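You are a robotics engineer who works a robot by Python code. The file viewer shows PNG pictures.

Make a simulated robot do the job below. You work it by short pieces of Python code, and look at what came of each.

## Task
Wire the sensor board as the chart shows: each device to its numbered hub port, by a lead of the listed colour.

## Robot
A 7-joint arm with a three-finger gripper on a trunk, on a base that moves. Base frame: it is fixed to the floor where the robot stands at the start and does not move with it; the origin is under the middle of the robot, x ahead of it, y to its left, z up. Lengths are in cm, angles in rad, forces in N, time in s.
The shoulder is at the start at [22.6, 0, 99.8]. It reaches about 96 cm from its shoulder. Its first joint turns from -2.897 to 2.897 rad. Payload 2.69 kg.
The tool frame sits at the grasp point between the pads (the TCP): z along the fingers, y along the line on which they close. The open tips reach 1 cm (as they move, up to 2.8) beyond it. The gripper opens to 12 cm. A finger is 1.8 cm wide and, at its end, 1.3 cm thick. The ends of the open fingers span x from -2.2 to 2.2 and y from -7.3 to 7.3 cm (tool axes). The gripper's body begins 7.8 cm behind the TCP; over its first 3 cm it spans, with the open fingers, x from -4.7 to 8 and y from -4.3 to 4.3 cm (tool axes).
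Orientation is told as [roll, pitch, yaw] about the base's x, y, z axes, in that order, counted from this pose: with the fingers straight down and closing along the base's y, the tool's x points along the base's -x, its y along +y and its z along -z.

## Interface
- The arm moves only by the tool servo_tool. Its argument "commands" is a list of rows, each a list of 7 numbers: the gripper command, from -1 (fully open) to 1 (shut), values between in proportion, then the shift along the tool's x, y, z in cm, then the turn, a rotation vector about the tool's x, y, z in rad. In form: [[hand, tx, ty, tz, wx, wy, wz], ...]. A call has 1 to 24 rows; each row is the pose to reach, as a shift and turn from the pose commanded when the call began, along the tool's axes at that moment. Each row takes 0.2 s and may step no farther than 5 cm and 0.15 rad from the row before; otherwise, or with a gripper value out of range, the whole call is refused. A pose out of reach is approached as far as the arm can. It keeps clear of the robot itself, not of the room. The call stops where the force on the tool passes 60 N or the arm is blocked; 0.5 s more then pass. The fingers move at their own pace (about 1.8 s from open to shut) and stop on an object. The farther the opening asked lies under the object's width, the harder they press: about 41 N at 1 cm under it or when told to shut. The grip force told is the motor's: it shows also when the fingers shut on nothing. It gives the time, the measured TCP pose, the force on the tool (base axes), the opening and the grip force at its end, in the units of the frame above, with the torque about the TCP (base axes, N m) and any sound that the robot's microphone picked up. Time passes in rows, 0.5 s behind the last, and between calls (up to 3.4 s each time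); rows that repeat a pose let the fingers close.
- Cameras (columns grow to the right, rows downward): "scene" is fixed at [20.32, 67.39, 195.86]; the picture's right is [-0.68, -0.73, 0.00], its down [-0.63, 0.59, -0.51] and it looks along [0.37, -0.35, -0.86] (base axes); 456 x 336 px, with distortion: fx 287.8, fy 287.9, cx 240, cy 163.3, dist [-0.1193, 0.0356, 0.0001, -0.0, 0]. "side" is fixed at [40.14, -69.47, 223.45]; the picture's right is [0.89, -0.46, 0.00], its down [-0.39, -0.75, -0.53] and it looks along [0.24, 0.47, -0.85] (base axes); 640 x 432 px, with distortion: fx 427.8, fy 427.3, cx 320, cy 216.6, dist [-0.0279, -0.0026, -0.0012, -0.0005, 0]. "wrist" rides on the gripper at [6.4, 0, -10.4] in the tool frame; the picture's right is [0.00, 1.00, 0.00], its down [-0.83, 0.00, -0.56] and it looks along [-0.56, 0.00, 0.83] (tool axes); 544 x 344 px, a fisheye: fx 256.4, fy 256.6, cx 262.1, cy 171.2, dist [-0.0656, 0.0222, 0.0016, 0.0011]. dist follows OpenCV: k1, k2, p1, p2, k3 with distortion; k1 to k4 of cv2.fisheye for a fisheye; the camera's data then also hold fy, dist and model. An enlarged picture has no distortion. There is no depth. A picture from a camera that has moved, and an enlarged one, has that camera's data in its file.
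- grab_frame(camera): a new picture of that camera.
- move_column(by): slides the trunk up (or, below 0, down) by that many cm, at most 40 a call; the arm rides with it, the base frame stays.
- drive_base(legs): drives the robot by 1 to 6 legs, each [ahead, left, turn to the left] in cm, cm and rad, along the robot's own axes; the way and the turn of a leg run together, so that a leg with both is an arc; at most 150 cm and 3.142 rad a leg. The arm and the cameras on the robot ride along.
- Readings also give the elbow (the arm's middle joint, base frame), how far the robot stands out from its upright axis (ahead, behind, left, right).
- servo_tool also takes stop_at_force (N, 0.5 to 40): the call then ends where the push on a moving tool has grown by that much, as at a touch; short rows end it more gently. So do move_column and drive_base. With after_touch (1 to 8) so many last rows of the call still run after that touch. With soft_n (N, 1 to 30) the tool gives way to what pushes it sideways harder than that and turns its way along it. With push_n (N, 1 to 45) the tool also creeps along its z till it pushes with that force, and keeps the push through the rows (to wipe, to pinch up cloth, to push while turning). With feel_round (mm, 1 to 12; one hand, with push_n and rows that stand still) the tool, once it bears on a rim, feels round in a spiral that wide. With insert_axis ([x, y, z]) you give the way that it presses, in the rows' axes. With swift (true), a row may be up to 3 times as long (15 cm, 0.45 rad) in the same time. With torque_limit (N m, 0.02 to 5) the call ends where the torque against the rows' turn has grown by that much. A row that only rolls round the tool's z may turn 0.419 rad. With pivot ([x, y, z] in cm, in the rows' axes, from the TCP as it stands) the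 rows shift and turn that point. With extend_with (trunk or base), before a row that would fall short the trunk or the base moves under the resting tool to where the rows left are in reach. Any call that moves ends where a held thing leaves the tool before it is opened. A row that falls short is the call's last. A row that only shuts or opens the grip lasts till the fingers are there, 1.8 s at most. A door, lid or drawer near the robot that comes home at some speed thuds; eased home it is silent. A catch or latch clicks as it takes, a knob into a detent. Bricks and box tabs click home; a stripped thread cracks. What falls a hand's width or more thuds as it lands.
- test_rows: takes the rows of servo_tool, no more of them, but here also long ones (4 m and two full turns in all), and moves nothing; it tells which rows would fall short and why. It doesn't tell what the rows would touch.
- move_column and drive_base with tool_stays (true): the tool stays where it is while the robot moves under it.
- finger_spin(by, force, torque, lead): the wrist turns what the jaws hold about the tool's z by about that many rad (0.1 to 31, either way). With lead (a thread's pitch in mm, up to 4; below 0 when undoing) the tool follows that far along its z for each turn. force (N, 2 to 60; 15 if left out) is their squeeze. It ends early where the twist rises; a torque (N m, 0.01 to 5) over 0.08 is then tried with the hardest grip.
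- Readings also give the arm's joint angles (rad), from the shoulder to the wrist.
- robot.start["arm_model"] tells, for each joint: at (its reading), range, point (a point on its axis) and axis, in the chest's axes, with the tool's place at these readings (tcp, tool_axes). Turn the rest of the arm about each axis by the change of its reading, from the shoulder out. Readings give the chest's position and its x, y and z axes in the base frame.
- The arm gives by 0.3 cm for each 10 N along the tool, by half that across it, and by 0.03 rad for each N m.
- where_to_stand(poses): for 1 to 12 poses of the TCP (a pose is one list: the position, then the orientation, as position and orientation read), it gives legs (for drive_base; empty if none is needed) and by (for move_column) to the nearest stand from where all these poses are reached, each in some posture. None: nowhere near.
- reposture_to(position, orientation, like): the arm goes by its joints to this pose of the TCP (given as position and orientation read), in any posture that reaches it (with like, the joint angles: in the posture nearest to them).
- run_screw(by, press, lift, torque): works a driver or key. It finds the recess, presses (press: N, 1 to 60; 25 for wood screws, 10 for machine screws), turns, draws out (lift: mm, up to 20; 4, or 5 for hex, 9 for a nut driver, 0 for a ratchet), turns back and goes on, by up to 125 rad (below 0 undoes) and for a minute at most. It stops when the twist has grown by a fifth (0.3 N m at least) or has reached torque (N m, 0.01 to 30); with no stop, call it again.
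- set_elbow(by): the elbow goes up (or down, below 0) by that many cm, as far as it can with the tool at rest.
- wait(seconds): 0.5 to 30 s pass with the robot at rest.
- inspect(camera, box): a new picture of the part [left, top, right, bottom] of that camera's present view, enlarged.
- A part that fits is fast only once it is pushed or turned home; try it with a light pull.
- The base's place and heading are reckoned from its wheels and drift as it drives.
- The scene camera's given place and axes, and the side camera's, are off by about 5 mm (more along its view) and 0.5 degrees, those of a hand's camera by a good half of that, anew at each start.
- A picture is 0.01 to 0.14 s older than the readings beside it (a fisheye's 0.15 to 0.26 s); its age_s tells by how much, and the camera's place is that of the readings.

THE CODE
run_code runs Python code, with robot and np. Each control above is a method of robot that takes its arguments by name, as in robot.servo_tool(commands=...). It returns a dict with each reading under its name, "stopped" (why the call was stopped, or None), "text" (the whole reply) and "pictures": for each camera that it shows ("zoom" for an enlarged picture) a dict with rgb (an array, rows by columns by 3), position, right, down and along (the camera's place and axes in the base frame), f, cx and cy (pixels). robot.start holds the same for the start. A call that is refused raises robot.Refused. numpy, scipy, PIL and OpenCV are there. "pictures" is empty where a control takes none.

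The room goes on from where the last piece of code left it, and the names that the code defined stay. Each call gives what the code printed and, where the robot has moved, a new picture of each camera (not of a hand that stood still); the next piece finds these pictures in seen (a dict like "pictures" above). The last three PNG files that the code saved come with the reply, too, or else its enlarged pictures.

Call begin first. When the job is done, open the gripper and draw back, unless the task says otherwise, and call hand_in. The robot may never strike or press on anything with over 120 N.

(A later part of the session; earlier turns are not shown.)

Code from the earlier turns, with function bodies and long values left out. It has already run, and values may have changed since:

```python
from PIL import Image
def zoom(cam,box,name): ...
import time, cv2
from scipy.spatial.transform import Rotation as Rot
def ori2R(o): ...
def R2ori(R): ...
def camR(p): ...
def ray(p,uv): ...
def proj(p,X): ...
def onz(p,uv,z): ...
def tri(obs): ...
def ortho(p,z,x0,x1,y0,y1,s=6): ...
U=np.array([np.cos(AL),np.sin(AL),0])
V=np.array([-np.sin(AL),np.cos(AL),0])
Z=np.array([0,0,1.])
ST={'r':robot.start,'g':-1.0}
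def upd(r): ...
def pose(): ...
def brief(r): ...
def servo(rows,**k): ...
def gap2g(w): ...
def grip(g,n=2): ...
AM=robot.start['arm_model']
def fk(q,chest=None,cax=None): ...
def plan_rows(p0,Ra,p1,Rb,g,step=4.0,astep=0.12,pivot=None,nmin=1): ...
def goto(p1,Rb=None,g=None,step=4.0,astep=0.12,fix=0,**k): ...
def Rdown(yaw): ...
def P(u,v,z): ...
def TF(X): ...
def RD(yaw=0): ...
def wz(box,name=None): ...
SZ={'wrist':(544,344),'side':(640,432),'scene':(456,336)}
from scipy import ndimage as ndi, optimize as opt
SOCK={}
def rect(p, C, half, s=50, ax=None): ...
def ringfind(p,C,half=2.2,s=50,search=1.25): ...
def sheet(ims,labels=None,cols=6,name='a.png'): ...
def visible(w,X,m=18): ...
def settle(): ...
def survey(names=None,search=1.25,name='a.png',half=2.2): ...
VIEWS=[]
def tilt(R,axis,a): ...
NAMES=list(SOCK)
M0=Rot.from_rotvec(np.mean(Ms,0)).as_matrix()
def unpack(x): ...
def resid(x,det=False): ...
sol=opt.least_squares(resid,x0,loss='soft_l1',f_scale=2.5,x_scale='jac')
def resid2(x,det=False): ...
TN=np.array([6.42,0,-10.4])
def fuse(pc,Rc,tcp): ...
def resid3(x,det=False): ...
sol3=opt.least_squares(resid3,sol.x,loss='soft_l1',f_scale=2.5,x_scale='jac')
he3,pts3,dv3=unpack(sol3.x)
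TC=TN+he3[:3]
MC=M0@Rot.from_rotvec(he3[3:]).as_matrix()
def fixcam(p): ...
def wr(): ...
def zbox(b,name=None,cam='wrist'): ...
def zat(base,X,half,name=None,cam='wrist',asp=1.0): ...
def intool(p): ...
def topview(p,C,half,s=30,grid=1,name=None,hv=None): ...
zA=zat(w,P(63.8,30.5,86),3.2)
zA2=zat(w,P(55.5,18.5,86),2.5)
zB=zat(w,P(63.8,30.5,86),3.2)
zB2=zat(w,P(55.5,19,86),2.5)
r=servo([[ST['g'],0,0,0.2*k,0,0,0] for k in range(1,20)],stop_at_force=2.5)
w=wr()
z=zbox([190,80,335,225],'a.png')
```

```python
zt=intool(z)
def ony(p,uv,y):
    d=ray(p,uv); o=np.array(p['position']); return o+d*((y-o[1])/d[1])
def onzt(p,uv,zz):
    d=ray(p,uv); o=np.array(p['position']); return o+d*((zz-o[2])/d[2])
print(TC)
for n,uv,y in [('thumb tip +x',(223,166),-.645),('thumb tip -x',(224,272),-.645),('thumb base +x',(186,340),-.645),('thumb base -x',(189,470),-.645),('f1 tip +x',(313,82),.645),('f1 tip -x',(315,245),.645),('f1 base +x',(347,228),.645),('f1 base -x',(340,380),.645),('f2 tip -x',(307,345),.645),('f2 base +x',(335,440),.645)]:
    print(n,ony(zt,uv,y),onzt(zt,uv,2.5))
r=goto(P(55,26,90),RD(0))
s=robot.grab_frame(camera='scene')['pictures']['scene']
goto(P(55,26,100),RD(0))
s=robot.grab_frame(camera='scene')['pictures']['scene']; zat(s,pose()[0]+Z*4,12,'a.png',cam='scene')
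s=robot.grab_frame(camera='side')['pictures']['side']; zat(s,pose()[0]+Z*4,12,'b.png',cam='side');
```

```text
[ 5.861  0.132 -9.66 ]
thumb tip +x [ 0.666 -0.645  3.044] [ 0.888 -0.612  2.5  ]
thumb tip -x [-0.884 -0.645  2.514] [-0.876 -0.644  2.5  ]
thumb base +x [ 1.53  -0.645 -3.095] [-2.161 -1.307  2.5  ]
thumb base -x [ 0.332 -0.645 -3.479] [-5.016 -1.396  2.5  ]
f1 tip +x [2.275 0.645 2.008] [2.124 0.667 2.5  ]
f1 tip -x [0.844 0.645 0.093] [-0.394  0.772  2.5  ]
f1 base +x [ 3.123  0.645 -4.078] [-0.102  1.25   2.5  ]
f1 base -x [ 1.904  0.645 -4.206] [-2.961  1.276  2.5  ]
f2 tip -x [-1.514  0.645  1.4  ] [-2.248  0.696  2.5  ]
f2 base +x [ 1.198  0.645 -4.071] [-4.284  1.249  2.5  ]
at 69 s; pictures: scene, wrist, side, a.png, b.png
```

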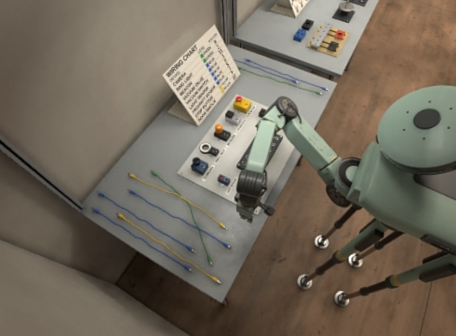

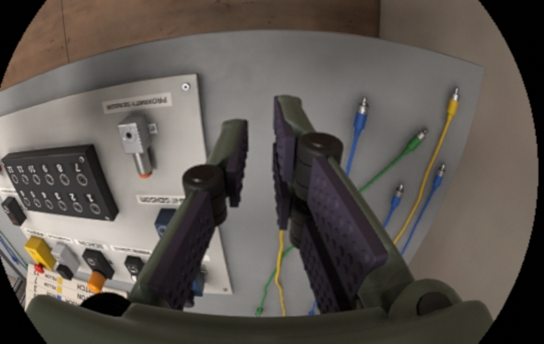

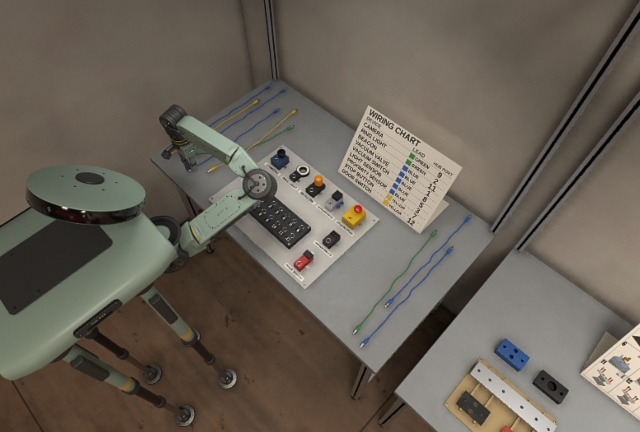

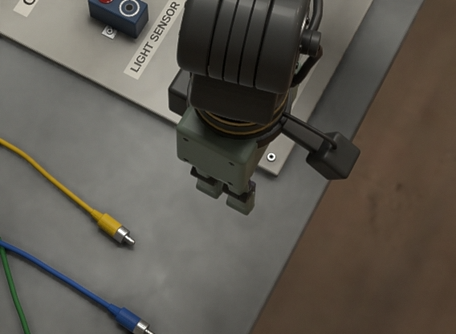

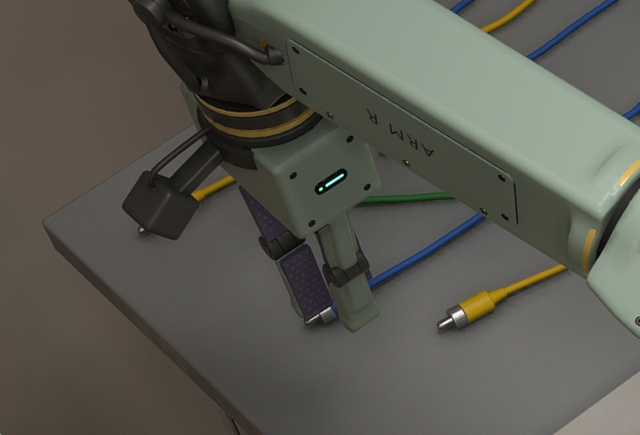

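```python
ZT=85.16; ZB=85.95
def colmask(rgb,col):
    f=rgb.astype(np.float32)+4; s=f.sum(2); r,g,b=[f[...,i]/s for i in range(3)]
    if col=='y': m=(np.minimum(r,g*1.25)-b-0.12)/0.2
    elif col=='b': m=(b-r-0.06)/0.16
    else: m=(g-np.maximum(r,b)-0.03)/0.12
    return np.clip(m,0,1)
def circ(tip,d,s,r,n=28):
    a=np.cross(d,[0.3,0.5,0.81]); a/=np.linalg.norm(a); b=np.cross(d,a); t=np.linspace(0,2*np.pi,n,endpoint=False)
    return tip-d*s+r*(np.outer(np.cos(t),a)+np.outer(np.sin(t),b))
PARTS={'pin':[(0.02,0.1),(0.1,0.22),(0.3,0.3),(1.0,0.3)],'collar':[(1.0,0.65),(1.8,0.65)],'body':[(1.8,0.65),(3.6,0.65)],'cone':[(3.6,0.40),(4.6,0.25)]}
def hull(p,tip,d,part):
    uv=proj(p,np.vstack([circ(tip,d,s,r) for s,r in PARTS[part]])).astype(np.float32)
    return cv2.convexHull(uv).reshape(-1,2)
def drawplug(p,tip,d,im=None):
    im=(p['rgb'] if im is None else im).copy()
    for k in PARTS: cv2.polylines(im,[np.round(hull(p,tip,d,k)*16).astype(np.int32)],True,(255,0,255),1,cv2.LINE_AA,4)
    return im
def rendercol(p,tip,d):
    h,w_=p['rgb'].shape[:2]; m=np.zeros((h,w_),np.uint8)
    front=(np.array(p['position'])-(tip-1.8*d))@d>0
    def fill(k,val): cv2.fillConvexPoly(m,np.round(hull(p,tip,d,k)*16).astype(np.int32),val,cv2.LINE_AA,4)
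    if front: fill('cone',255); fill('body',255); fill('collar',0)
    else: fill('body',255); fill('cone',255)
    return m.astype(np.float32)/255
def dirv(a,e=0): return np.cos(e)*(np.cos(a)*U+np.sin(a)*V)-np.sin(e)*Z
def fitlying(p,col,C,zc=None,half=3.0,a0=None):
    zc=ZT+0.65 if zc is None else zc
    C=np.array([C[0],C[1],zc]); s=20
    im,X=rect(p,C,half+2.5,s); m=colmask(im,col); n=m.shape[0]
    best=(-1e9,); k=int(2.6*s); yy,xx=np.mgrid[-k:k+1,-k:k+1]; du=-yy/s; dvv=-xx/s
    Y,Xx=np.mgrid[:n,:n]; far=np.hypot(Y-n/2,Xx-n/2)>half*s
    for a in (np.arange(0,2*np.pi,0.1) if a0 is None else a0+np.arange(-0.7,0.71,0.1)):
        al=du*np.cos(a)+dvv*np.sin(a); ac=np.abs(-du*np.sin(a)+dvv*np.cos(a))
        T=np.where((np.abs(al)<0.9)&(ac<0.65),1.0,np.where((al<-0.9)&(al>-2.4)&(ac<0.28),1.0,np.where((al>-2.2)&(al<2.2)&(ac<1.0),-0.7,0)))
        sc=cv2.filter2D(m,-1,T.astype(np.float32),borderType=cv2.BORDER_CONSTANT); sc[far]=-1e9
        i=np.unravel_index(sc.argmax(),sc.shape)
        if sc[i]>best[0]: best=(sc[i],a,X[i])
    M=colmask(p['rgb'],col); c0=TF(best[2])
    def un(x): d=dirv(x[2]); return P(x[0],x[1],zc)+2.7*d,d
    def cost(x): tip,d=un(x); return -(rendercol(p,tip,d)*(2*M-1)).sum()
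    x=np.array([c0[0],c0[1],best[1]])
    o=opt.minimize(cost,x,method='Nelder-Mead',options=dict(xatol=0.003,fatol=1,initial_simplex=np.vstack([x,x+np.diag([0.12,0.12,0.08])])))
    tip,d=un(o.x); q=-o.fun/rendercol(p,tip,d).sum()
    return tip,d,q
def ang(d): return np.arctan2(d@V,d@U)
def Rgrasp(d):
    x=-np.array([d[0],d[1],0.]); x/=np.linalg.norm(x); zz=-Z; return np.array([x,np.cross(zz,x),zz]).T
def yawof(R): return np.arctan2(-R[:,0]@V,-R[:,0]@U)
goto(P(62,28,98),RD(-1.5)); goto(P(64.5,30.4,93),RD(-3.1),g=gap2g(4)); goto(P(64.5,30.4,93),RD(-3.28),fix=1); print(settle()['joint angles'])
w=wr(); z=zat(w,P(63.8,30.5,85.8),3.2)
tip,d,q=fitlying(z,'y',P(64,30.5,0)); print(TF(tip),ang(d),q); Image.fromarray(drawplug(z,tip,d)).save('a.png')
for zz in (zA,zB):
    t_,d_,q=fitlying(zz,'y',P(64,30.5,0)); print(TF(t_),ang(d_),q)
Image.fromarray(drawplug(zB,t_,d_)).save('b.png')
```

```text
[0.298, 1.929, -1.471, 1.848, -1.196, 1.569, 1.721]
[61.651 30.914 85.81 ] 2.9972856825105634 0.9498165362586716
[61.373 30.867 85.81 ] 3.005151941063782 0.8935882329044659
[61.429 30.926 85.81 ] 3.000945111486132 0.9342914390016017
at 77 s; pictures: scene, wrist, side, a.png, b.png
```

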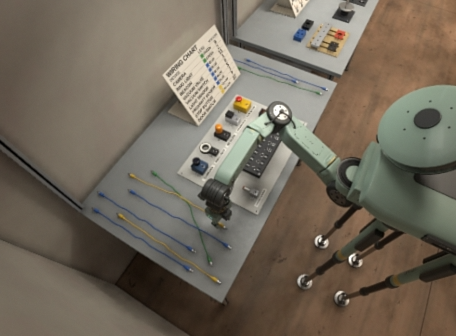

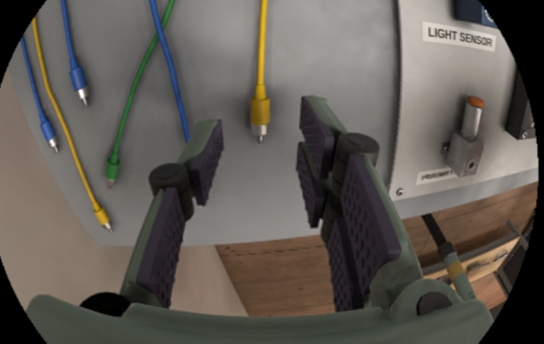

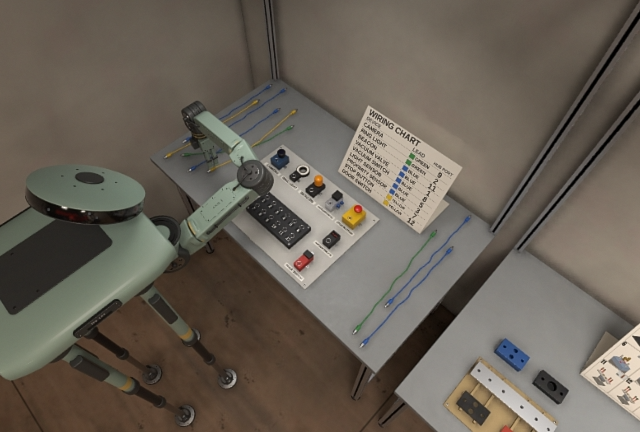

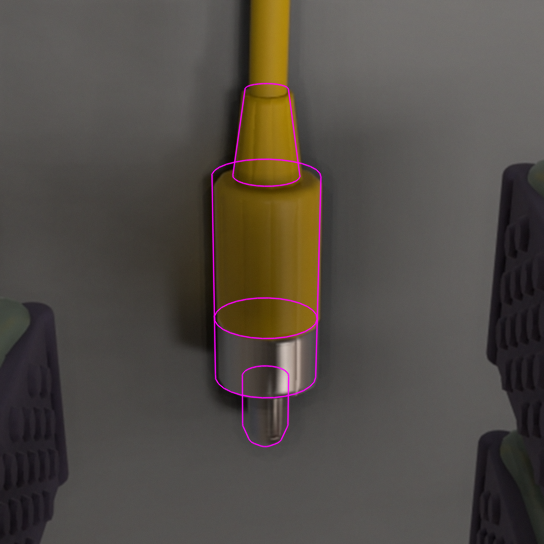

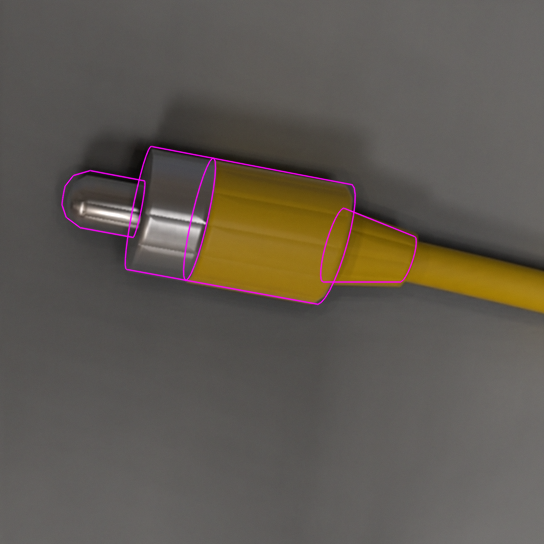

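```python
def rawpose():
    r=ST['r']; return np.array(r['position'],float),ori2R(r['orientation'])
def blend(a,b,k):
    return a[0]+k*(b[0]-a[0]), a[1]@Rot.from_rotvec(k*Rot.from_matrix(a[1].T@b[1]).as_rotvec()).as_matrix()
def pose(): return ST['est']
def upd(r,keep=False):
    if 'position' in r:
        ST['r']=r
        if not keep: ST['est']=rawpose()
    return r
def settle(s=0.5): return upd(robot.wait(seconds=s),keep=True)
def servo(rows,k_=0.4,**k):
    rows=[[float(x) for x in r] for r in rows]; p,R=pose()
    r=robot.servo_tool(commands=rows,**k); ST['g']=rows[-1][0]; upd(r)
    if not r['stopped'] and not any(a in k for a in ('push_n','soft_n','pivot')):
        pr=(p+R@np.array(rows[-1][1:4]),R@Rot.from_rotvec(rows[-1][4:7]).as_matrix()); raw=rawpose()
        if k_==0: ST['est']=pr
        elif np.linalg.norm(pr[0]-raw[0])<0.45 and Rot.from_matrix(pr[1].T@raw[1]).magnitude()<0.03: ST['est']=blend(pr,raw,k_)
    for l in r['text'].split('\n'):
        if any(s in l for s in ('sound','heard','click','thud','left the','short')): print('  >>',l)
    return r
def fixcam(p):
    pt,R=fuse(np.array(p['position']),camR(p),rawpose()); Rc=R@MC
    p['position']=pt+R@TC; p['right'],p['down'],p['along']=Rc.T; p['tcp']=(pt,R); return p
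def wr(sync=True):
    p=fixcam(robot.grab_frame(camera='wrist')['pictures']['wrist'])
    if sync: ST['est']=p['tcp']
    return p
upd(ST['r'])
def tipz(w_): return 2.8-4.7+np.sqrt(4.7**2-(w_/2-2.3)**2)
w=wr()
XR=0.3
Rg=Rgrasp(d); pg=tip-(3.6-XR)*d
goto([pg[0],pg[1],ZT+4.6],Rg,g=gap2g(2.1)); grip(gap2g(2.1),2); settle(); w=wr(); z=zat(w,tip-2.3*d,3.0)
tip,d,q=fitlying(z,'y',tip-2.7*d,a0=ang(d)); print(TF(tip),ang(d),q,ST['r']['finger_gap'])
pt,Rt=pose(); print('in tool',Rt.T@(tip-pt),Rt.T@d)
Image.fromarray(drawplug(z,tip,d)).save('a.png')
Rg=Rgrasp(d); pg=tip-(3.6-XR)*d
goto([pg[0],pg[1],ZT+3.1],Rg,k_=0)
r=servo([[ST['g'],0,0,0.1*k,0,0,0] for k in range(1,9)],stop_at_force=2.5); brief(r)
w=wr(); z=zat(w,tip-2.3*d,3.0,'b.png')
r=servo([[gap2g(0.95),0,0,0.04*k,0,0,0] for k in (1,2,3,3,3)],k_=0); brief(r)
w=wr(False); z=zat(w,tip-2.3*d,3.0,'c.png')
```

```text
[61.654 31.065 85.81 ] 2.9925049567562256 0.9193099234325547 2.1
in tool [-3.281  0.097  4.101] [-1.    -0.002 -0.004]
t 80.8 pos [52.29, 49.02, 87.78] ori [-0.001, 0.003, -2.972] F [0.3, 0.0, 1.3] T [-0.02, 0.01, 0.0] gap 2.1 gf 0.1 stop stopped in row 6: the force on the tool changed by as much as was asked; the commanded pose now lies on the row's line, as far along as the tool got
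t 82.2 pos [52.27, 49.01, 87.76] ori [0.001, 0.002, -2.972] F [-1.1, -1.5, 2.4] T [-0.04, 0.02, -0.01] gap 1.27 gf 9.3 stop None
at 82 s; pictures: scene, wrist, side, a.png, b.png, c.png
```

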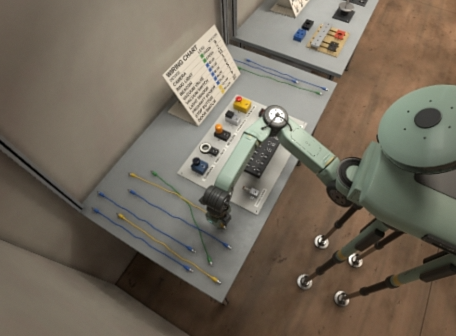

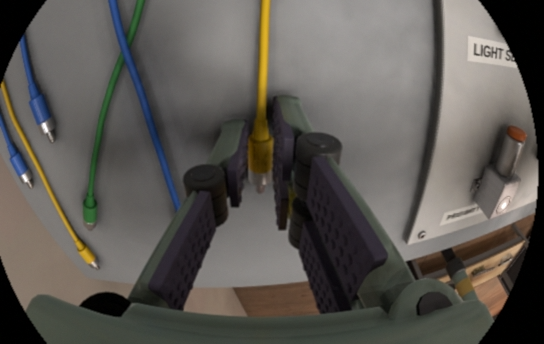

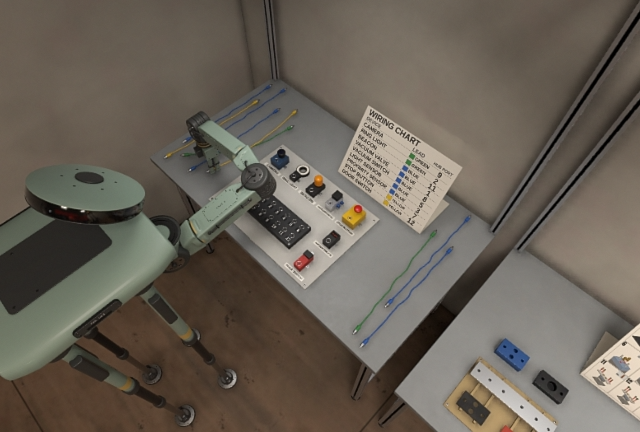

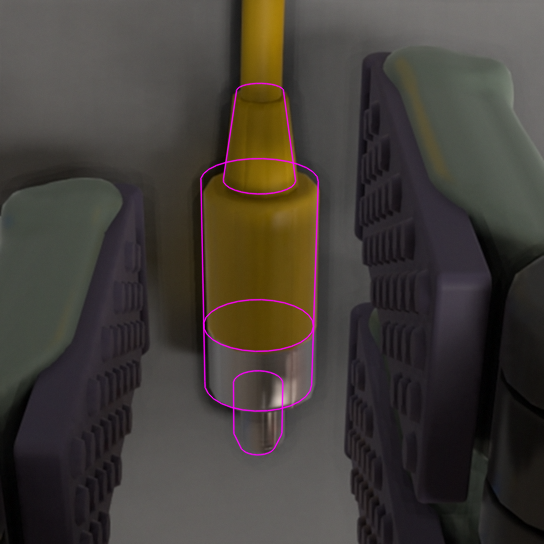

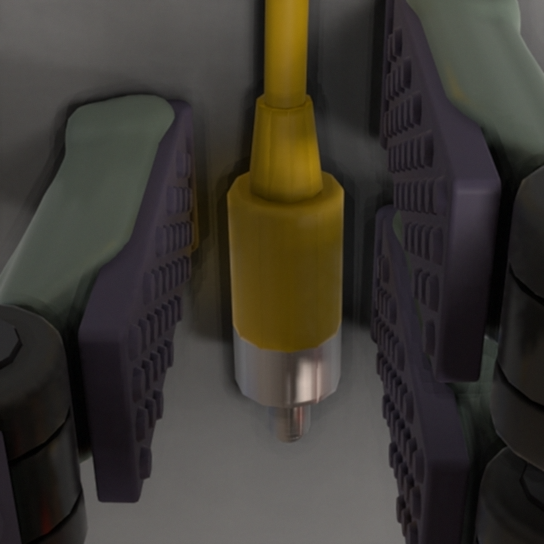

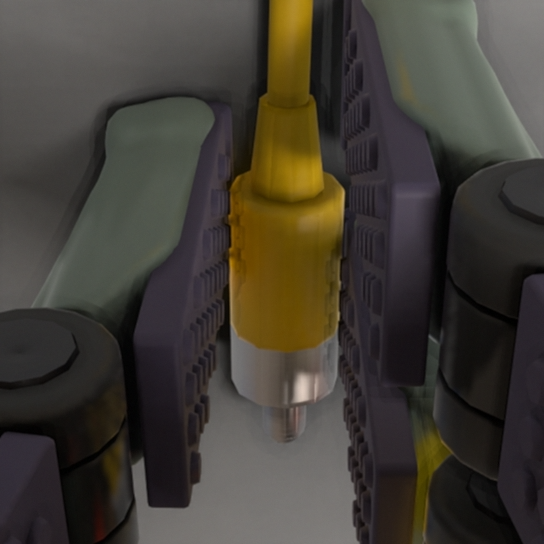

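```python
PARTS['body']=[(1.8,0.65),(3.48,0.65),(3.6,0.55)]; PARTS['cone']=[(3.6,0.41),(4.6,0.28)]
HB=[222,112,302,222]
def dtool(psi,lat=0): return np.array([-np.cos(psi)*np.cos(lat),np.sin(lat),np.sin(psi)*np.cos(lat)])
def inhand(col,psi0,c0,name=None,box=None):
    z=intool(zbox(box or [212,115,312,215])); M=colmask(z['rgb'],col)
    def un(x): d=dtool(x[3],x[4]); return x[:3]+2.7*d,d
    def cost(x):
        tip,d=un(x); m=rendercol(z,tip,d); return -(m*(2*M-1)).sum()+300*((x[1]-0.03)/0.15)**2*0.2+60*(x[4]/0.08)**2
    best=None
    for dp in (0,-0.35,0.35):
        x=np.r_[c0,psi0+dp,0]
        for it in range(2):
            o=opt.minimize(cost,x,method='Nelder-Mead',options=dict(xatol=0.004,fatol=2,maxfev=500,initial_simplex=np.vstack([x,x+np.diag([0.2,0.08,0.3,0.12,0.04])/(1+it)]))); x=o.x
        if best is None or o.fun<best.fun: best=o
    tip,d=un(best.x); q=-best.fun/rendercol(z,tip,d).sum(); im=drawplug(z,tip,d)
    if name: Image.fromarray(im).save(name)
    print('inhand c',best.x[:3],'psi %.1f lat %.1f'%(np.degrees(best.x[3]),np.degrees(best.x[4])),'tip',tip,'q %.2f'%q)
    return tip,d,im
p,R=pose(); r=goto(p+Z*4,step=1.5); brief(settle())
t0=time.time(); ht,hd,im=inhand('y',0,[-0.6,0,1.9],'a.png'); print(time.time()-t0)
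s=robot.grab_frame(camera='scene')['pictures']['scene']; zat(s,pose()[0]+U*4-Z*2,12,'b.png',cam='scene')
s=robot.grab_frame(camera='side')['pictures']['side']; zat(s,pose()[0]+U*4-Z*2,12,'c.png',cam='side');
```

```text
t 83.8 pos [52.14, 48.88, 91.7] ori [-0.001, 0.003, -2.972] F [0.0, -0.2, -0.5] T [0.01, -0.02, -0.01] gap 1.27 gf 9.5 stop None
inhand c [-0.837  0.031  2.141] psi -5.5 lat 0.6 tip [-3.524  0.061  1.881] q 0.94
3.050757646560669
at 84 s; pictures: scene, wrist, side, a.png, b.png, c.png
```

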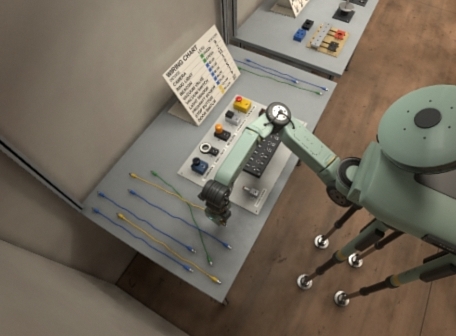

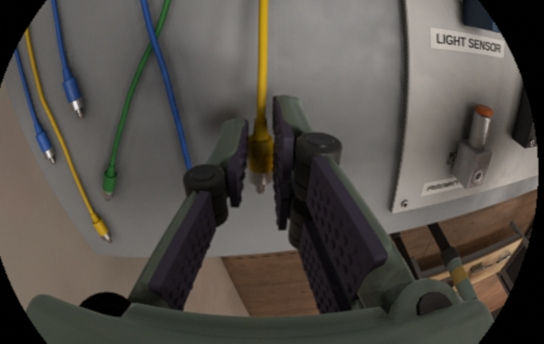

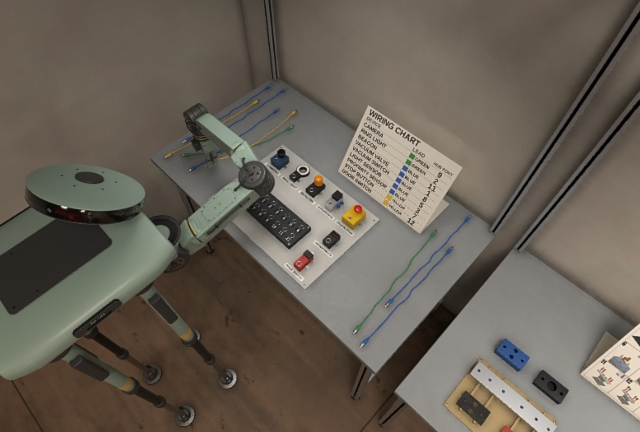

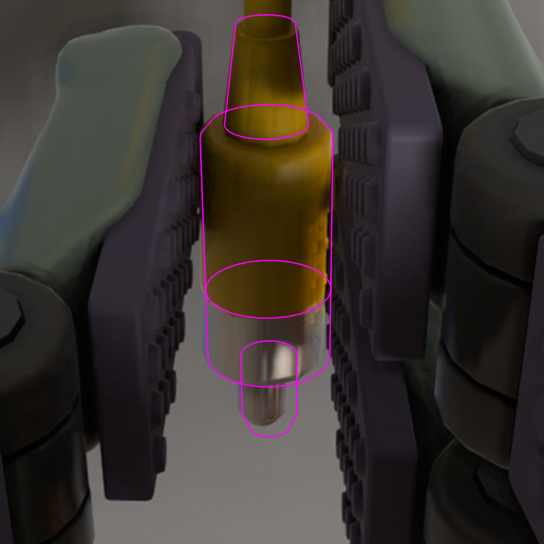

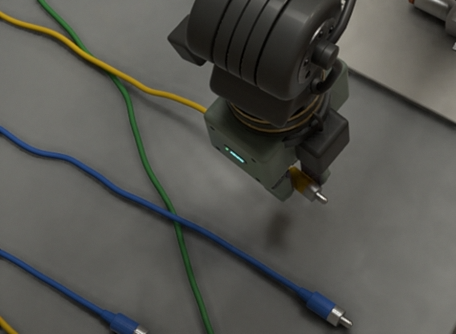

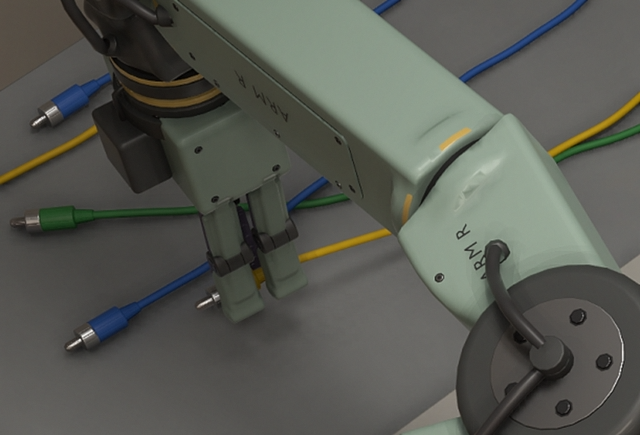

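```python
p,R=pose()
s=robot.grab_frame(camera='side')['pictures']['side']; a=zat(s,p+Z*8,13,cam='side')
s=robot.grab_frame(camera='scene')['pictures']['scene']; b=zat(s,p+Z*8,13,cam='scene')
def gridxz(pic,y,tipuv=None):
    im=cv2.resize(pic['rgb'],None,fx=2,fy=2,interpolation=cv2.INTER_CUBIC); im=np.clip(im*1.6,0,255).astype(np.uint8)
    for x in (-8,-6,-4,-2,0,2,4):
        uv=proj(pic,[p+R@np.array([x,y,zz]) for zz in (2.5,-18)])*2; cv2.line(im,tuple(uv[0].astype(int)),tuple(uv[1].astype(int)),(255,0,0),1); cv2.putText(im,str(x),tuple(uv[0].astype(int)),0,0.5,(255,255,0),1)
    for zz in (2.5,-2,-6,-8,-10,-12,-14,-16):
        uv=proj(pic,[p+R@np.array([x,y,zz]) for x in (-8,4)])*2; cv2.line(im,tuple(uv[0].astype(int)),tuple(uv[1].astype(int)),(255,0,0),1); cv2.putText(im,str(zz),tuple(uv[0].astype(int)),0,0.5,(255,255,0),1)
    return im
Image.fromarray(gridxz(a,1.5)).save('a.png'); Image.fromarray(gridxz(b,-1.5)).save('b.png')
```

```text
at 84 s; pictures: a.png, b.png
```

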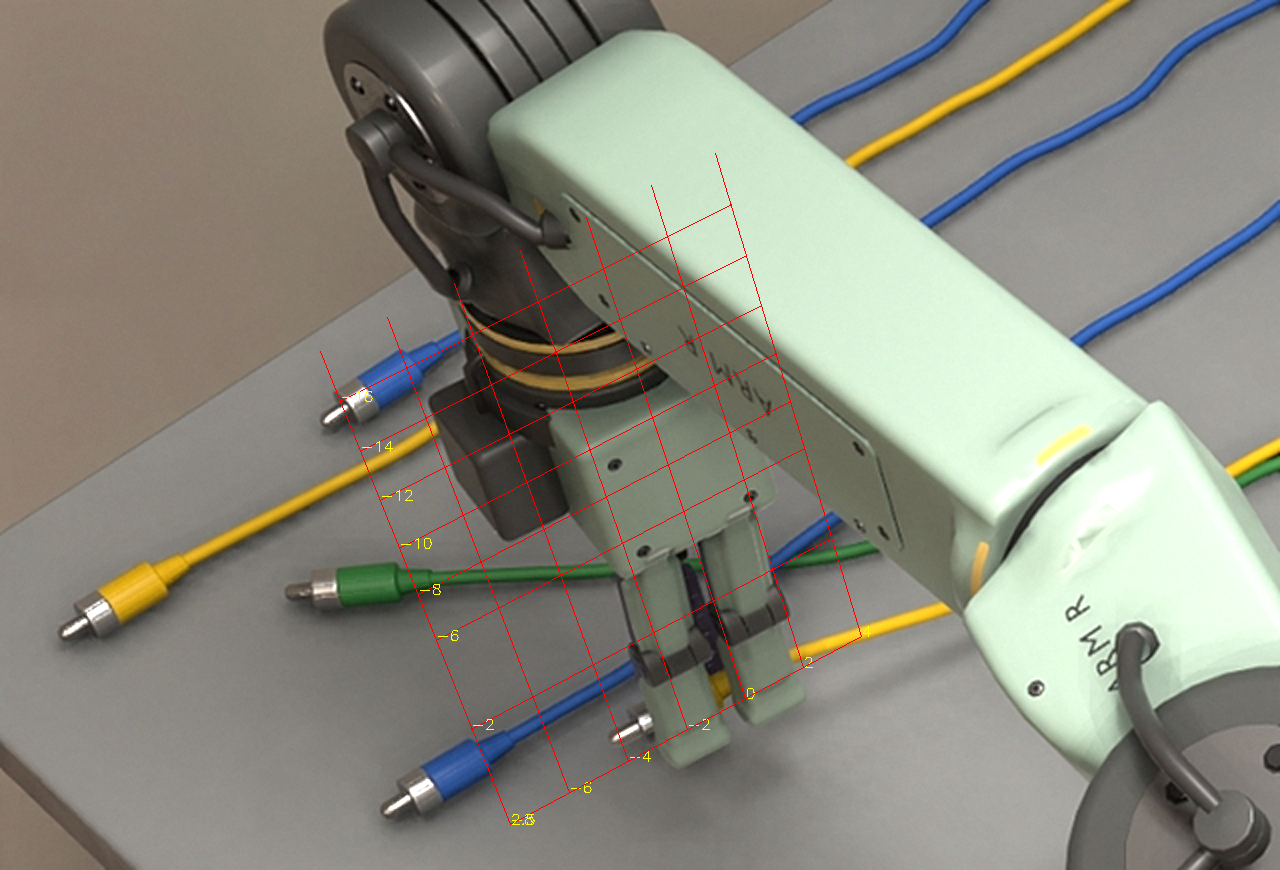

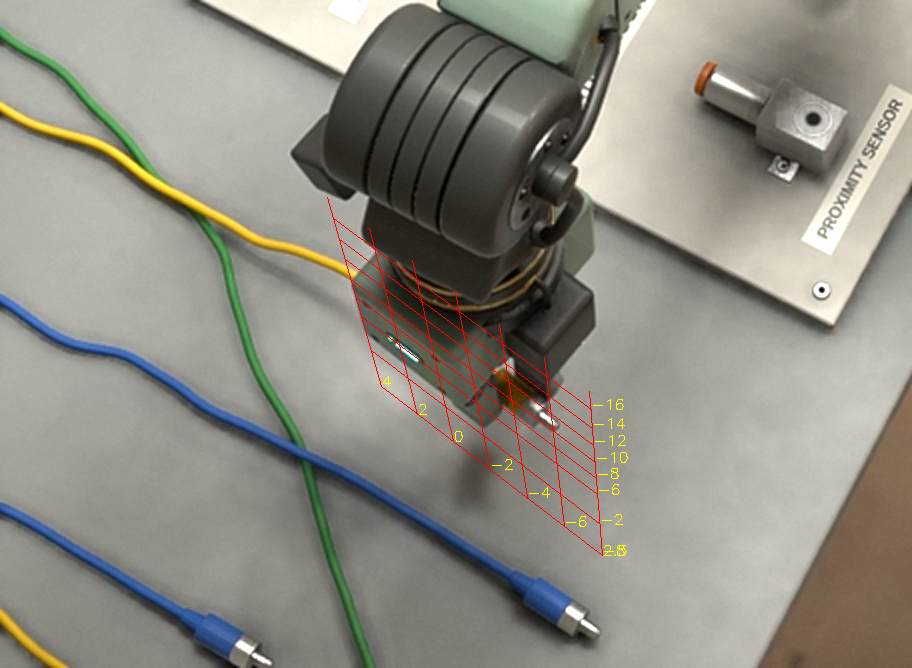

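```python
BA=0.0133
UB=dirv(BA); VB=dirv(BA+np.pi/2)
def edge(side,t):
    # point on the board's edge (table level) and the direction into the board
    if side=='L': return P(t,19.72+BA*(t-54),ZT),-VB
    if side=='R': return P(t,-34.2+BA*(t-54),ZT),VB
    if side=='F': return P(53.9-BA*(t-19.7),t,ZT),UB
def Rlean(d,b):
    zz=-Z*np.cos(b)-d*np.sin(b); x=-(d*np.cos(b)-Z*np.sin(b)); return np.array([x,np.cross(zz,x),zz]).T
def pivpose(E,d,b,ct,back=0,up=0):
    R=Rlean(d,b); K=E-d*(0.3+back)+Z*(0.33+up); return K-R@ct,R
def relrow(p1,R1,g=None):
    p,R=pose(); return [ST['g'] if g is None else g,*(R.T@(p1-p)),*Rot.from_matrix(R.T@R1).as_rotvec()]
def test(poses): 
    return robot.test_rows(commands=[[float(x) for x in relrow(*q)] for q in poses])['text']
E,dd=edge('L',66); ct=np.array([-3.05,0,1.9])
rad=np.radians
p1,R1=pivpose(E,dd,rad(45),ct,back=1.0,up=3); print(TF(p1))
print(test([(P(65,26,91.5),Rlean(dd,0)),(p1,R1),pivpose(E,dd,rad(45),ct)]))
goto(P(65,26,91.5),Rlean(dd,0)); r=goto(p1,R1); settle(); w=wr()
r=goto(*pivpose(E,dd,rad(45),ct,back=0.6,up=0.3),step=1); r=settle(); brief(r); print(r['joint angles'],r['elbow']); w=wr()
ht,hd,im=inhand('y',0,[-0.6,0,1.9],'a.png')
pt,Rt=pose(); print(TF(pt+Rt@ht))
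s=robot.grab_frame(camera='scene')['pictures']['scene']; zat(s,pt,10,'b.png',cam='scene')
z=zbox([200,110,330,240]); im=z['rgb'].copy()
for h in (0,0.79):
    uv=proj(z,[edge('L',t)[0]+Z*h for t in (63,69)]); cv2.line(im,tuple(uv[0].astype(int)),tuple(uv[1].astype(int)),(255,0,0),1)
Image.fromarray(im).save('c.png')
```

```text
[65.972 21.993 91.99 ]
every row is in reach
STOP stopped in row 3: the arm was blocked (forearm on something outside); the commanded pose is now the measured one
t 92.0 pos [56.06, 41.07, 91.05] ori [0.006, 0.78, -1.24] F [0.6, -0.2, 0.4] T [0.0, 0.02, 0.06] gap 1.27 gf 8.9 stop None
[0.929, 1.271, -1.26, 2.218, -1.391, 1.251, -0.326] [57.13, -7.48, 93.38]
inhand c [-0.87   0.006  2.226] psi -4.7 lat -1.1 tip [-3.56  -0.044  2.004] q 0.94
[66.06  20.608 87.122]
at 92 s; hardest press of base, trunk or arm so far: 51 N; pictures: scene, wrist, side, a.png, b.png, c.png
```

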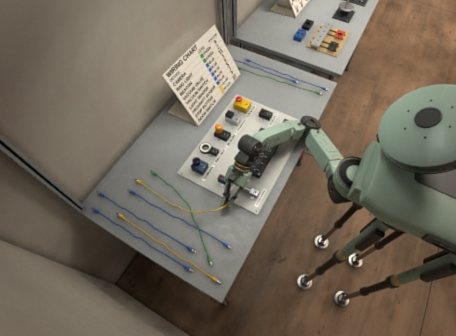

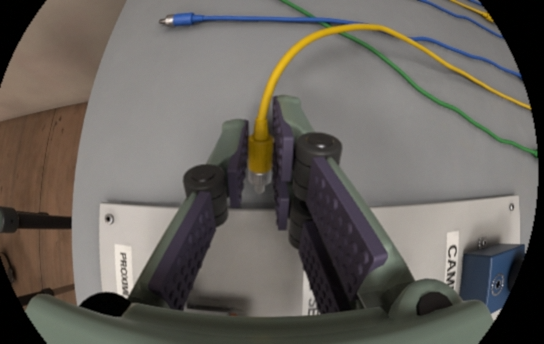

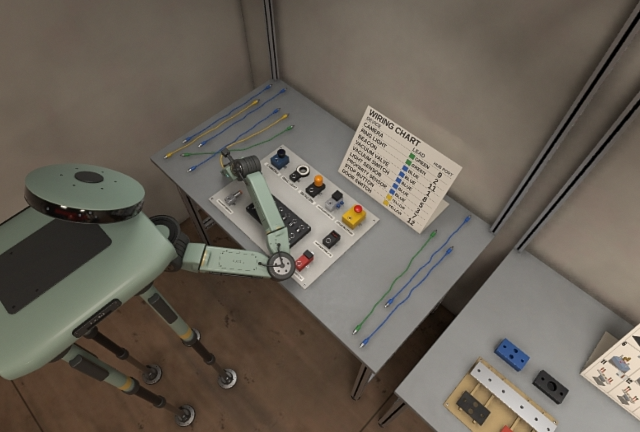

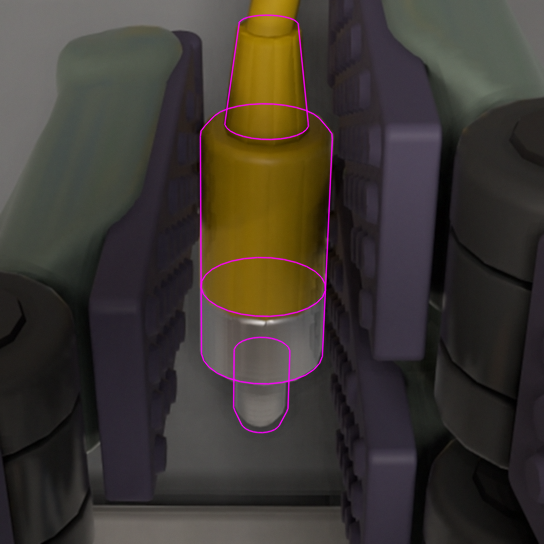

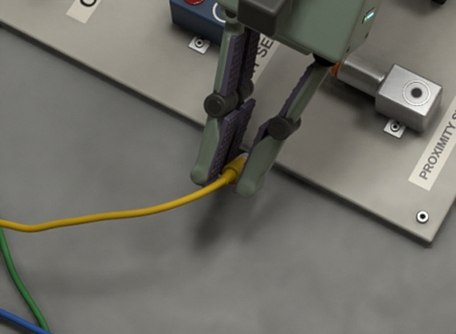

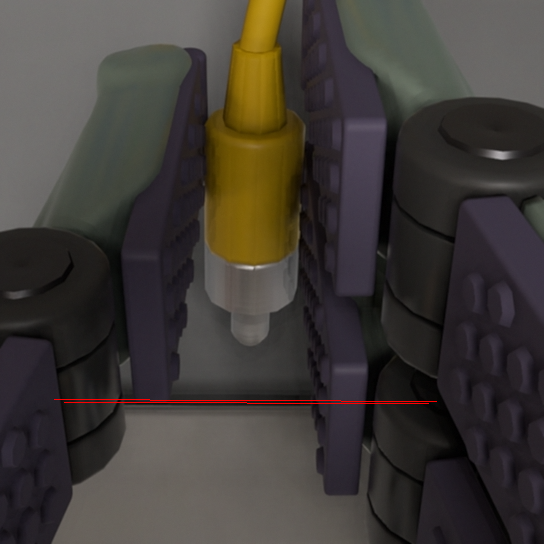

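```python
p,R=pose(); r=goto(p+Z*2,step=1)
r=upd(robot.set_elbow(by=20)); print(r['text'])
s=robot.grab_frame(camera='side')['pictures']['side']; zbox([270,225,350,295],'a.png',cam='side');
s=robot.grab_frame(camera='scene')['pictures']['scene']; zbox([255,95,325,150],'b.png',cam='scene');
```

```text
t: 94.2
position: [56.19, 41.17, 93.15]
orientation: [0.006, 0.78, -1.239]
force: [0.4, -0.8, -0.2]
torque: [-0.02, 0.03, -0.03]
finger_gap: 1.27
gripper_force: 8.1
joint angles: [1.033, 1.899, -1.529, 2.208, -0.848, 0.719, -0.635]
elbow: [55.03, -10.3, 114.57]
trunk travel left (down, up): [-60.5, 0.9]
robot x, y, heading: [5.25, 1.74, 0.337]
stands out: [65.9, 30.6, 30.6, 34.6]
chest position: [17.36, 6.04, 102.77]
chest axes: [[0.9454, 0.3258, 0.0002], [-0.3258, 0.9454, 0.0], [-0.0002, 0.0, 1.0]]
hardest press of base, trunk or arm so far: 51 N
stops so far: 1
at 94 s; hardest press of base, trunk or arm so far: 51 N; pictures: scene, wrist, side, a.png, b.png
```

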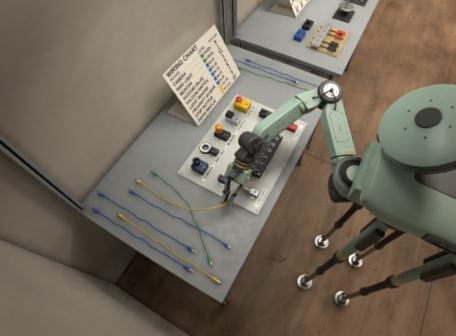

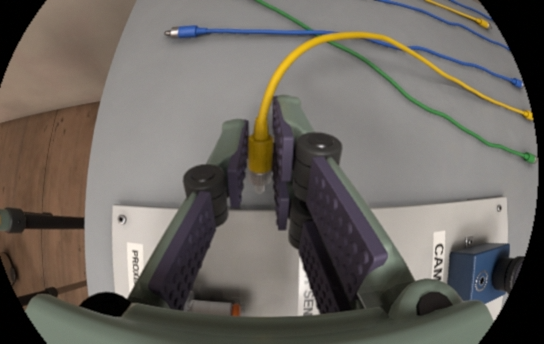

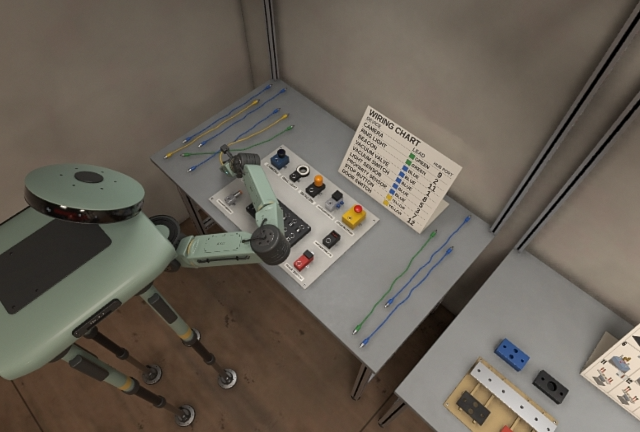

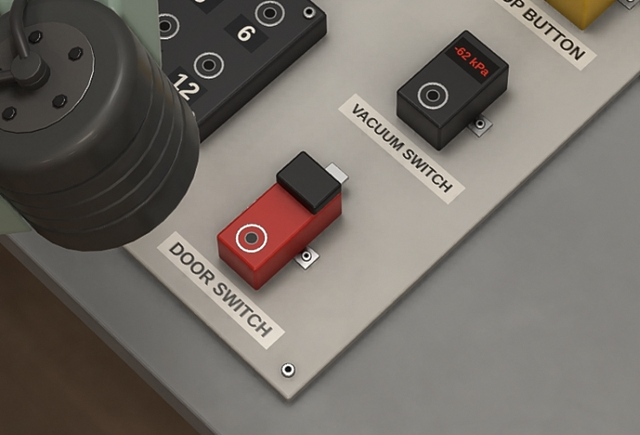

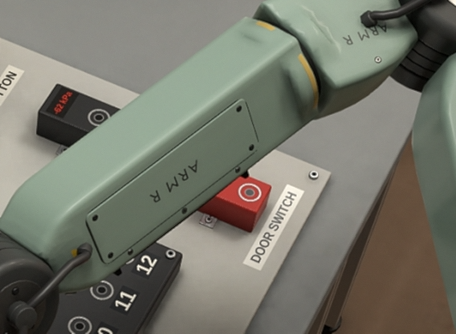

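```python
QR=np.array(AM['range'])
def jac(q,ch,cax):
    p,R,pts,axs=fk(q,ch,cax)
    return p,R,pts,np.vstack([np.cross(axs,p-pts).T/100,axs.T])
def emulate(q,poses,ch=None,cax=None):
    if ch is None: ch=np.array(ST['r']['chest position']); cax=np.array(ST['r']['chest axes']).T
    q=np.array(q,float); out=[]
    for pt,Rt in poses:
        for it in range(6):
            p,R,pts,J=jac(q,ch,cax); e=np.r_[(pt-p)/100,Rot.from_matrix(Rt@R.T).as_rotvec()]
            if np.linalg.norm(e)<3e-4: break
            act=np.ones(7)
            for _ in range(3):
                Ja=J*act; dq=Ja.T@np.linalg.solve(Ja@Ja.T+1e-4*np.eye(6),e)
                bad=((q+dq>QR[:,1])&(dq>0)&(q>QR[:,1]-1e-3))|((q+dq<QR[:,0])&(dq<0)&(q<QR[:,0]+1e-3))
                if not bad.any(): break
                act[bad]=0
            q=np.clip(q+dq,QR[:,0],QR[:,1])
        p,R,pts,J=jac(q,ch,cax)
        out.append((q.copy(),pts[3],np.linalg.norm(pt-p),pts[5]))
    return out
def line(a,b,n): return [blend(a,b,k/n) for k in range(1,n+1)]
q0=[0.298,1.929,-1.471,1.848,-1.196,1.569,1.721]; a=fk(q0)[:2]
path=line(a,(P(65,26,91.5),Rlean(dd,0)),15)+line((P(65,26,91.5),Rlean(dd,0)),(p1,R1),8)+line((p1,R1),(np.array([56.06,41.07,91.05]),R1),2)
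o=emulate(q0,path)
for k in (14,18,22,24): print(o[k])
# second check: start pose to the front
q0=robot.start['joint angles']; ch=np.array(robot.start['chest position']); a=fk(q0,ch,np.eye(3))[:2]
print(emulate(q0,line(a,(np.array([58,10,115.6]),Rdown(0)),12),ch,np.eye(3))[-1])
q0=[0.38,1.693,-1.368,2.234,-1.351,1.653,-1.251]; a=fk(q0)[:2]
ws=[a,(P(55,26,100),RD(0)),(P(62,28,98),RD(-1.5)),(P(64.5,30.4,93),RD(-3.1)),(P(64.5,30.4,93),RD(-3.28))]
print(emulate(q0,sum([line(x,y,12) for x,y in zip(ws,ws[1:])],[]))[-1])
```

```text
(array([ 0.4  ,  1.727, -1.352,  1.949, -1.343,  1.714,  0.014]), array([ 62.409,  10.314, 109.12 ]), np.float64(0.003485582019421301), array([ 53.699,  44.911, 115.041]))
(array([ 0.667,  1.516, -1.236,  2.12 , -1.4  ,  1.493, -0.099]), array([ 61.918,   0.618, 101.959]), np.float64(0.0005143697494730447), array([ 57.7  ,  34.634, 113.492]))
(array([ 0.893,  1.229, -1.204,  2.212, -1.405,  1.312, -0.302]), array([57.633, -6.198, 91.891]), np.float64(0.0005096209398677159), array([ 61.253,  25.653, 108.633]))
(array([ 0.911,  1.211, -1.223,  2.216, -1.417,  1.311, -0.321]), array([57.184, -6.592, 91.217]), np.float64(0.005430697633638373), array([ 61.438,  25.319, 107.694]))
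(array([ 0.807,  2.164, -0.958,  1.663, -0.846,  2.007, -1.925]), array([ 44.528, -18.773, 121.545]), np.float64(0.23553313422086433), array([ 57.968,   9.966, 138.906]))
(array([ 0.305,  2.164, -1.653,  1.853, -1.011,  1.348,  1.614]), array([ 56.71 ,  13.628, 122.667]), np.float64(0.00041312589079369285), array([ 51.869,  48.939, 116.54 ]))
at 94 s; hardest press of base, trunk or arm so far: 51 N; pictures: none, as the robot has not moved
```

```python
CORR={'R':np.eye(3),'t':np.zeros(3)}
def c2b(p,R): return CORR['R']@p+CORR['t'],CORR['R']@R
def rawread():
    r=ST['r']; return np.array(r['position'],float),ori2R(r['orientation'])
def rawpose(): return c2b(*rawread())
def fixcam(p):
    pt,R=c2b(*fuse(np.array(p['position']),camR(p),rawread())); Rc=R@MC
    p['position']=pt+R@TC; p['right'],p['down'],p['along']=Rc.T; p['tcp']=(pt,R); return p
def predict(rows):
    q=ST['r']['joint angles']; p,R=fk(q)[:2]
    return emulate(q,[(p+R@np.array(r[1:4]),R@Rot.from_rotvec(r[4:7]).as_matrix()) for r in rows])
def elbow_up(to=116):
    e=ST['r']['elbow'][2]
    if e<to-1.5:
        r=upd(robot.set_elbow(by=float(to-e)))
        if r['stopped']: print('elbow:',r['stopped'])
        return r['elbow'][2]-e
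    return 0
EMIN=106
def goto(p1,Rb=None,g=None,step=3.0,astep=0.12,fix=0,**k):
    if g is None: g=ST['g']
    p1=np.array(p1,float)
    if Rb is None: Rb=pose()[1]
    for it in range(12):
        rows=plan_rows(*pose(),p1,Rb,g,step,astep); n=min(len(rows),24)
        if n>12 and not k: n=12
        pr=predict(rows[:n]); low=[i for i,o in enumerate(pr) if o[1][2]<EMIN]
        if low:
            if elbow_up(118)>1: continue
            if low[0]==0: raise RuntimeError('elbow too low %s'%pr[0][1])
            n=low[0]
        r=servo(rows[:n],**k)
        if r['stopped']:
            if 'as was asked' in r['stopped']: return r
            raise RuntimeError('STOP '+r['stopped'])
        if n==len(rows): break
    else: raise RuntimeError('no way')
    for i in range(fix):
        p0,Ra=pose()
        if np.linalg.norm(p0-p1)<0.04 and Rot.from_matrix(Ra.T@Rb).magnitude()<0.004: break
        r=servo(plan_rows(p0,Ra,p1,Rb,g,step,astep),**k)
    p0,Ra=rawpose(); e=np.linalg.norm(p0-p1); ea=Rot.from_matrix(Ra.T@Rb).magnitude()
    if e>0.5 or ea>0.03: print('SHORT',e,ea,r['joint angles'])
    return r
def through(poses,step=0.3,astep=0.04,**k):
    # chain of absolute poses in one call, from the commanded pose
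    seq=[]; a=pose()
    for b in poses:
        n=int(max(1,np.ceil(np.linalg.norm(b[0]-a[0])/step),np.ceil(Rot.from_matrix(a[1].T@b[1]).magnitude()/astep))); seq+=line(a,b,n); a=b
    while seq:
        rows=[relrow(*s) for s in seq[:24]]; seq=seq[24:]
        if min(o[1][2] for o in predict(rows))<EMIN-3: raise RuntimeError('elbow low')
        r=servo(rows,k_=0,**k)
        if r['stopped']:
            if 'as was asked' in r['stopped']: return r
            raise RuntimeError('STOP '+r['stopped'])
    return r
def carc(psi,piv=np.array([-0.4,0,1.92]),L=2.62): return piv+L*dtool(rad(psi))
r=goto(*pivpose(E,dd,rad(45),carc(0),back=0.6,up=0.4),step=1,fix=1); settle(); w=wr(); print(ST['r']['elbow'])
r=through([pivpose(E,dd,rad(45),carc(0),back=0.3,up=0.05),pivpose(E,dd,rad(45),carc(0))]+[pivpose(E,dd,rad(45),carc(a)) for a in (10,20)],step=0.15); brief(r)
ht,hd,im=inhand('y',rad(20),[-0.6,0,2.0],'a.png')
s=robot.grab_frame(camera='scene')['pictures']['scene']; zat(s,pose()[0],8,'b.png',cam='scene');
```

```text
[56.04, -9.83, 112.89]
t 99.2 pos [56.35, 39.82, 89.46] ori [0.001, 0.79, -1.242] F [-0.8, 2.8, 0.1] T [0.06, 0.03, 0.0] gap 1.31 gf 9.3 stop None
inhand c [-0.964  0.001  2.52 ] psi -0.9 lat -2.2 tip [-3.662 -0.102  2.48 ] q 0.94
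at 99 s; hardest press of base, trunk or arm so far: 51 N; pictures: scene, wrist, side, a.png, b.png
```

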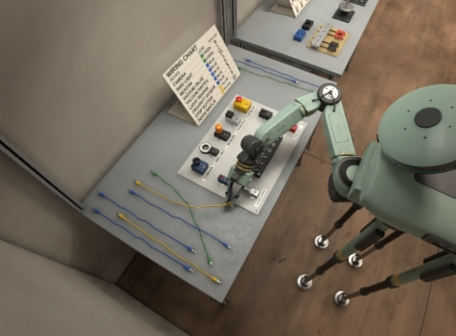

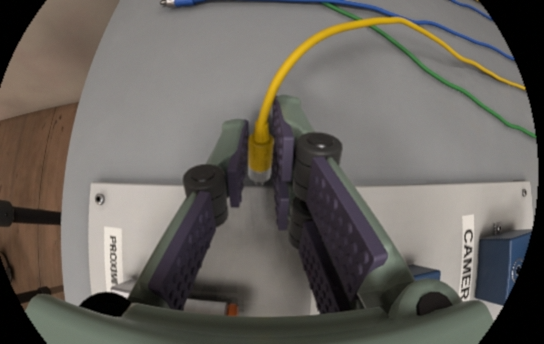

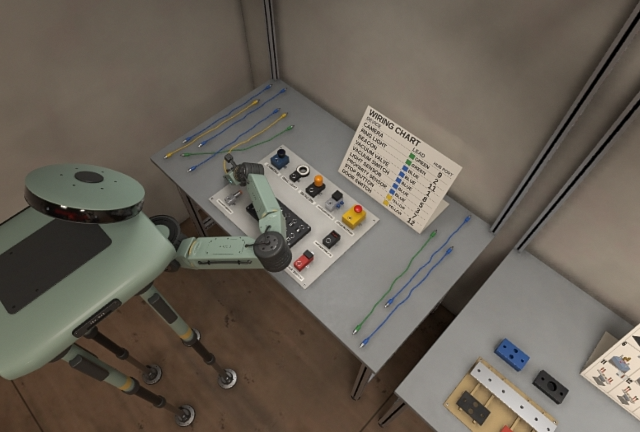

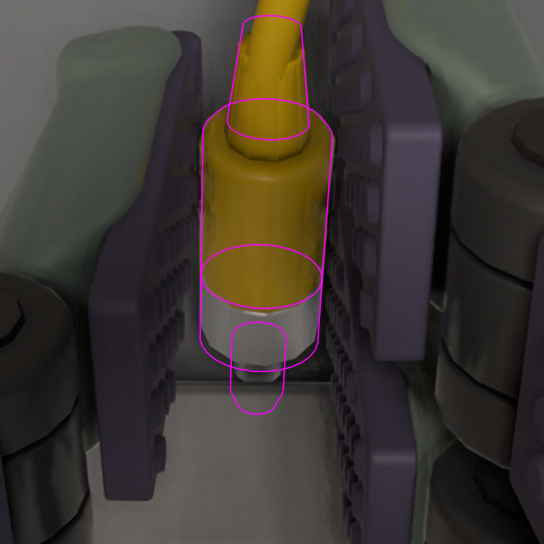

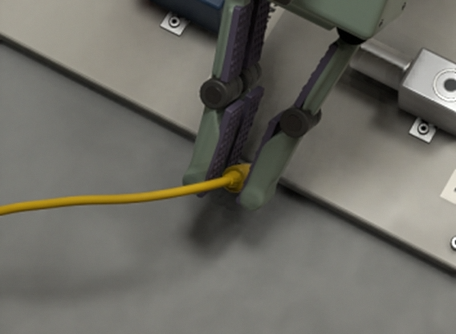

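```python
ims=[]
for seq in ([(43,30),(40,40)],[(33,50),(26,58)],[(20,65),(12,74)]):
    r=through([pivpose(E,dd,rad(b),carc(a)) for b,a in seq],step=0.25); brief(r)
    ims.append(zbox([212,115,312,215])['rgb'])
    s=robot.grab_frame(camera='scene')['pictures']['scene']; ims.append(zat(s,pose()[0]+Z*1,7,cam='scene',asp=0.8)['rgb'])
sheet(ims[0::2]+ims[1::2],cols=3)
```

```text
t 100.5 pos [56.57, 39.24, 89.71] ori [0.002, 0.703, -1.239] F [-0.8, 3.4, 2.7] T [0.12, 0.07, 0.0] gap 1.25 gf 9.9 stop None
t 103.1 pos [56.6, 39.39, 89.94] ori [-0.001, 0.459, -1.244] F [-0.2, 3.5, 1.0] T [0.13, 0.02, -0.03] gap 1.25 gf 10.0 stop None
t 105.7 pos [56.39, 39.75, 89.87] ori [0.002, 0.208, -1.243] F [-1.3, 3.0, -0.6] T [0.06, 0.05, -0.01] gap 1.25 gf 10.1 stop None
at 106 s; hardest press of base, trunk or arm so far: 51 N; pictures: scene, wrist, side, a.png
```

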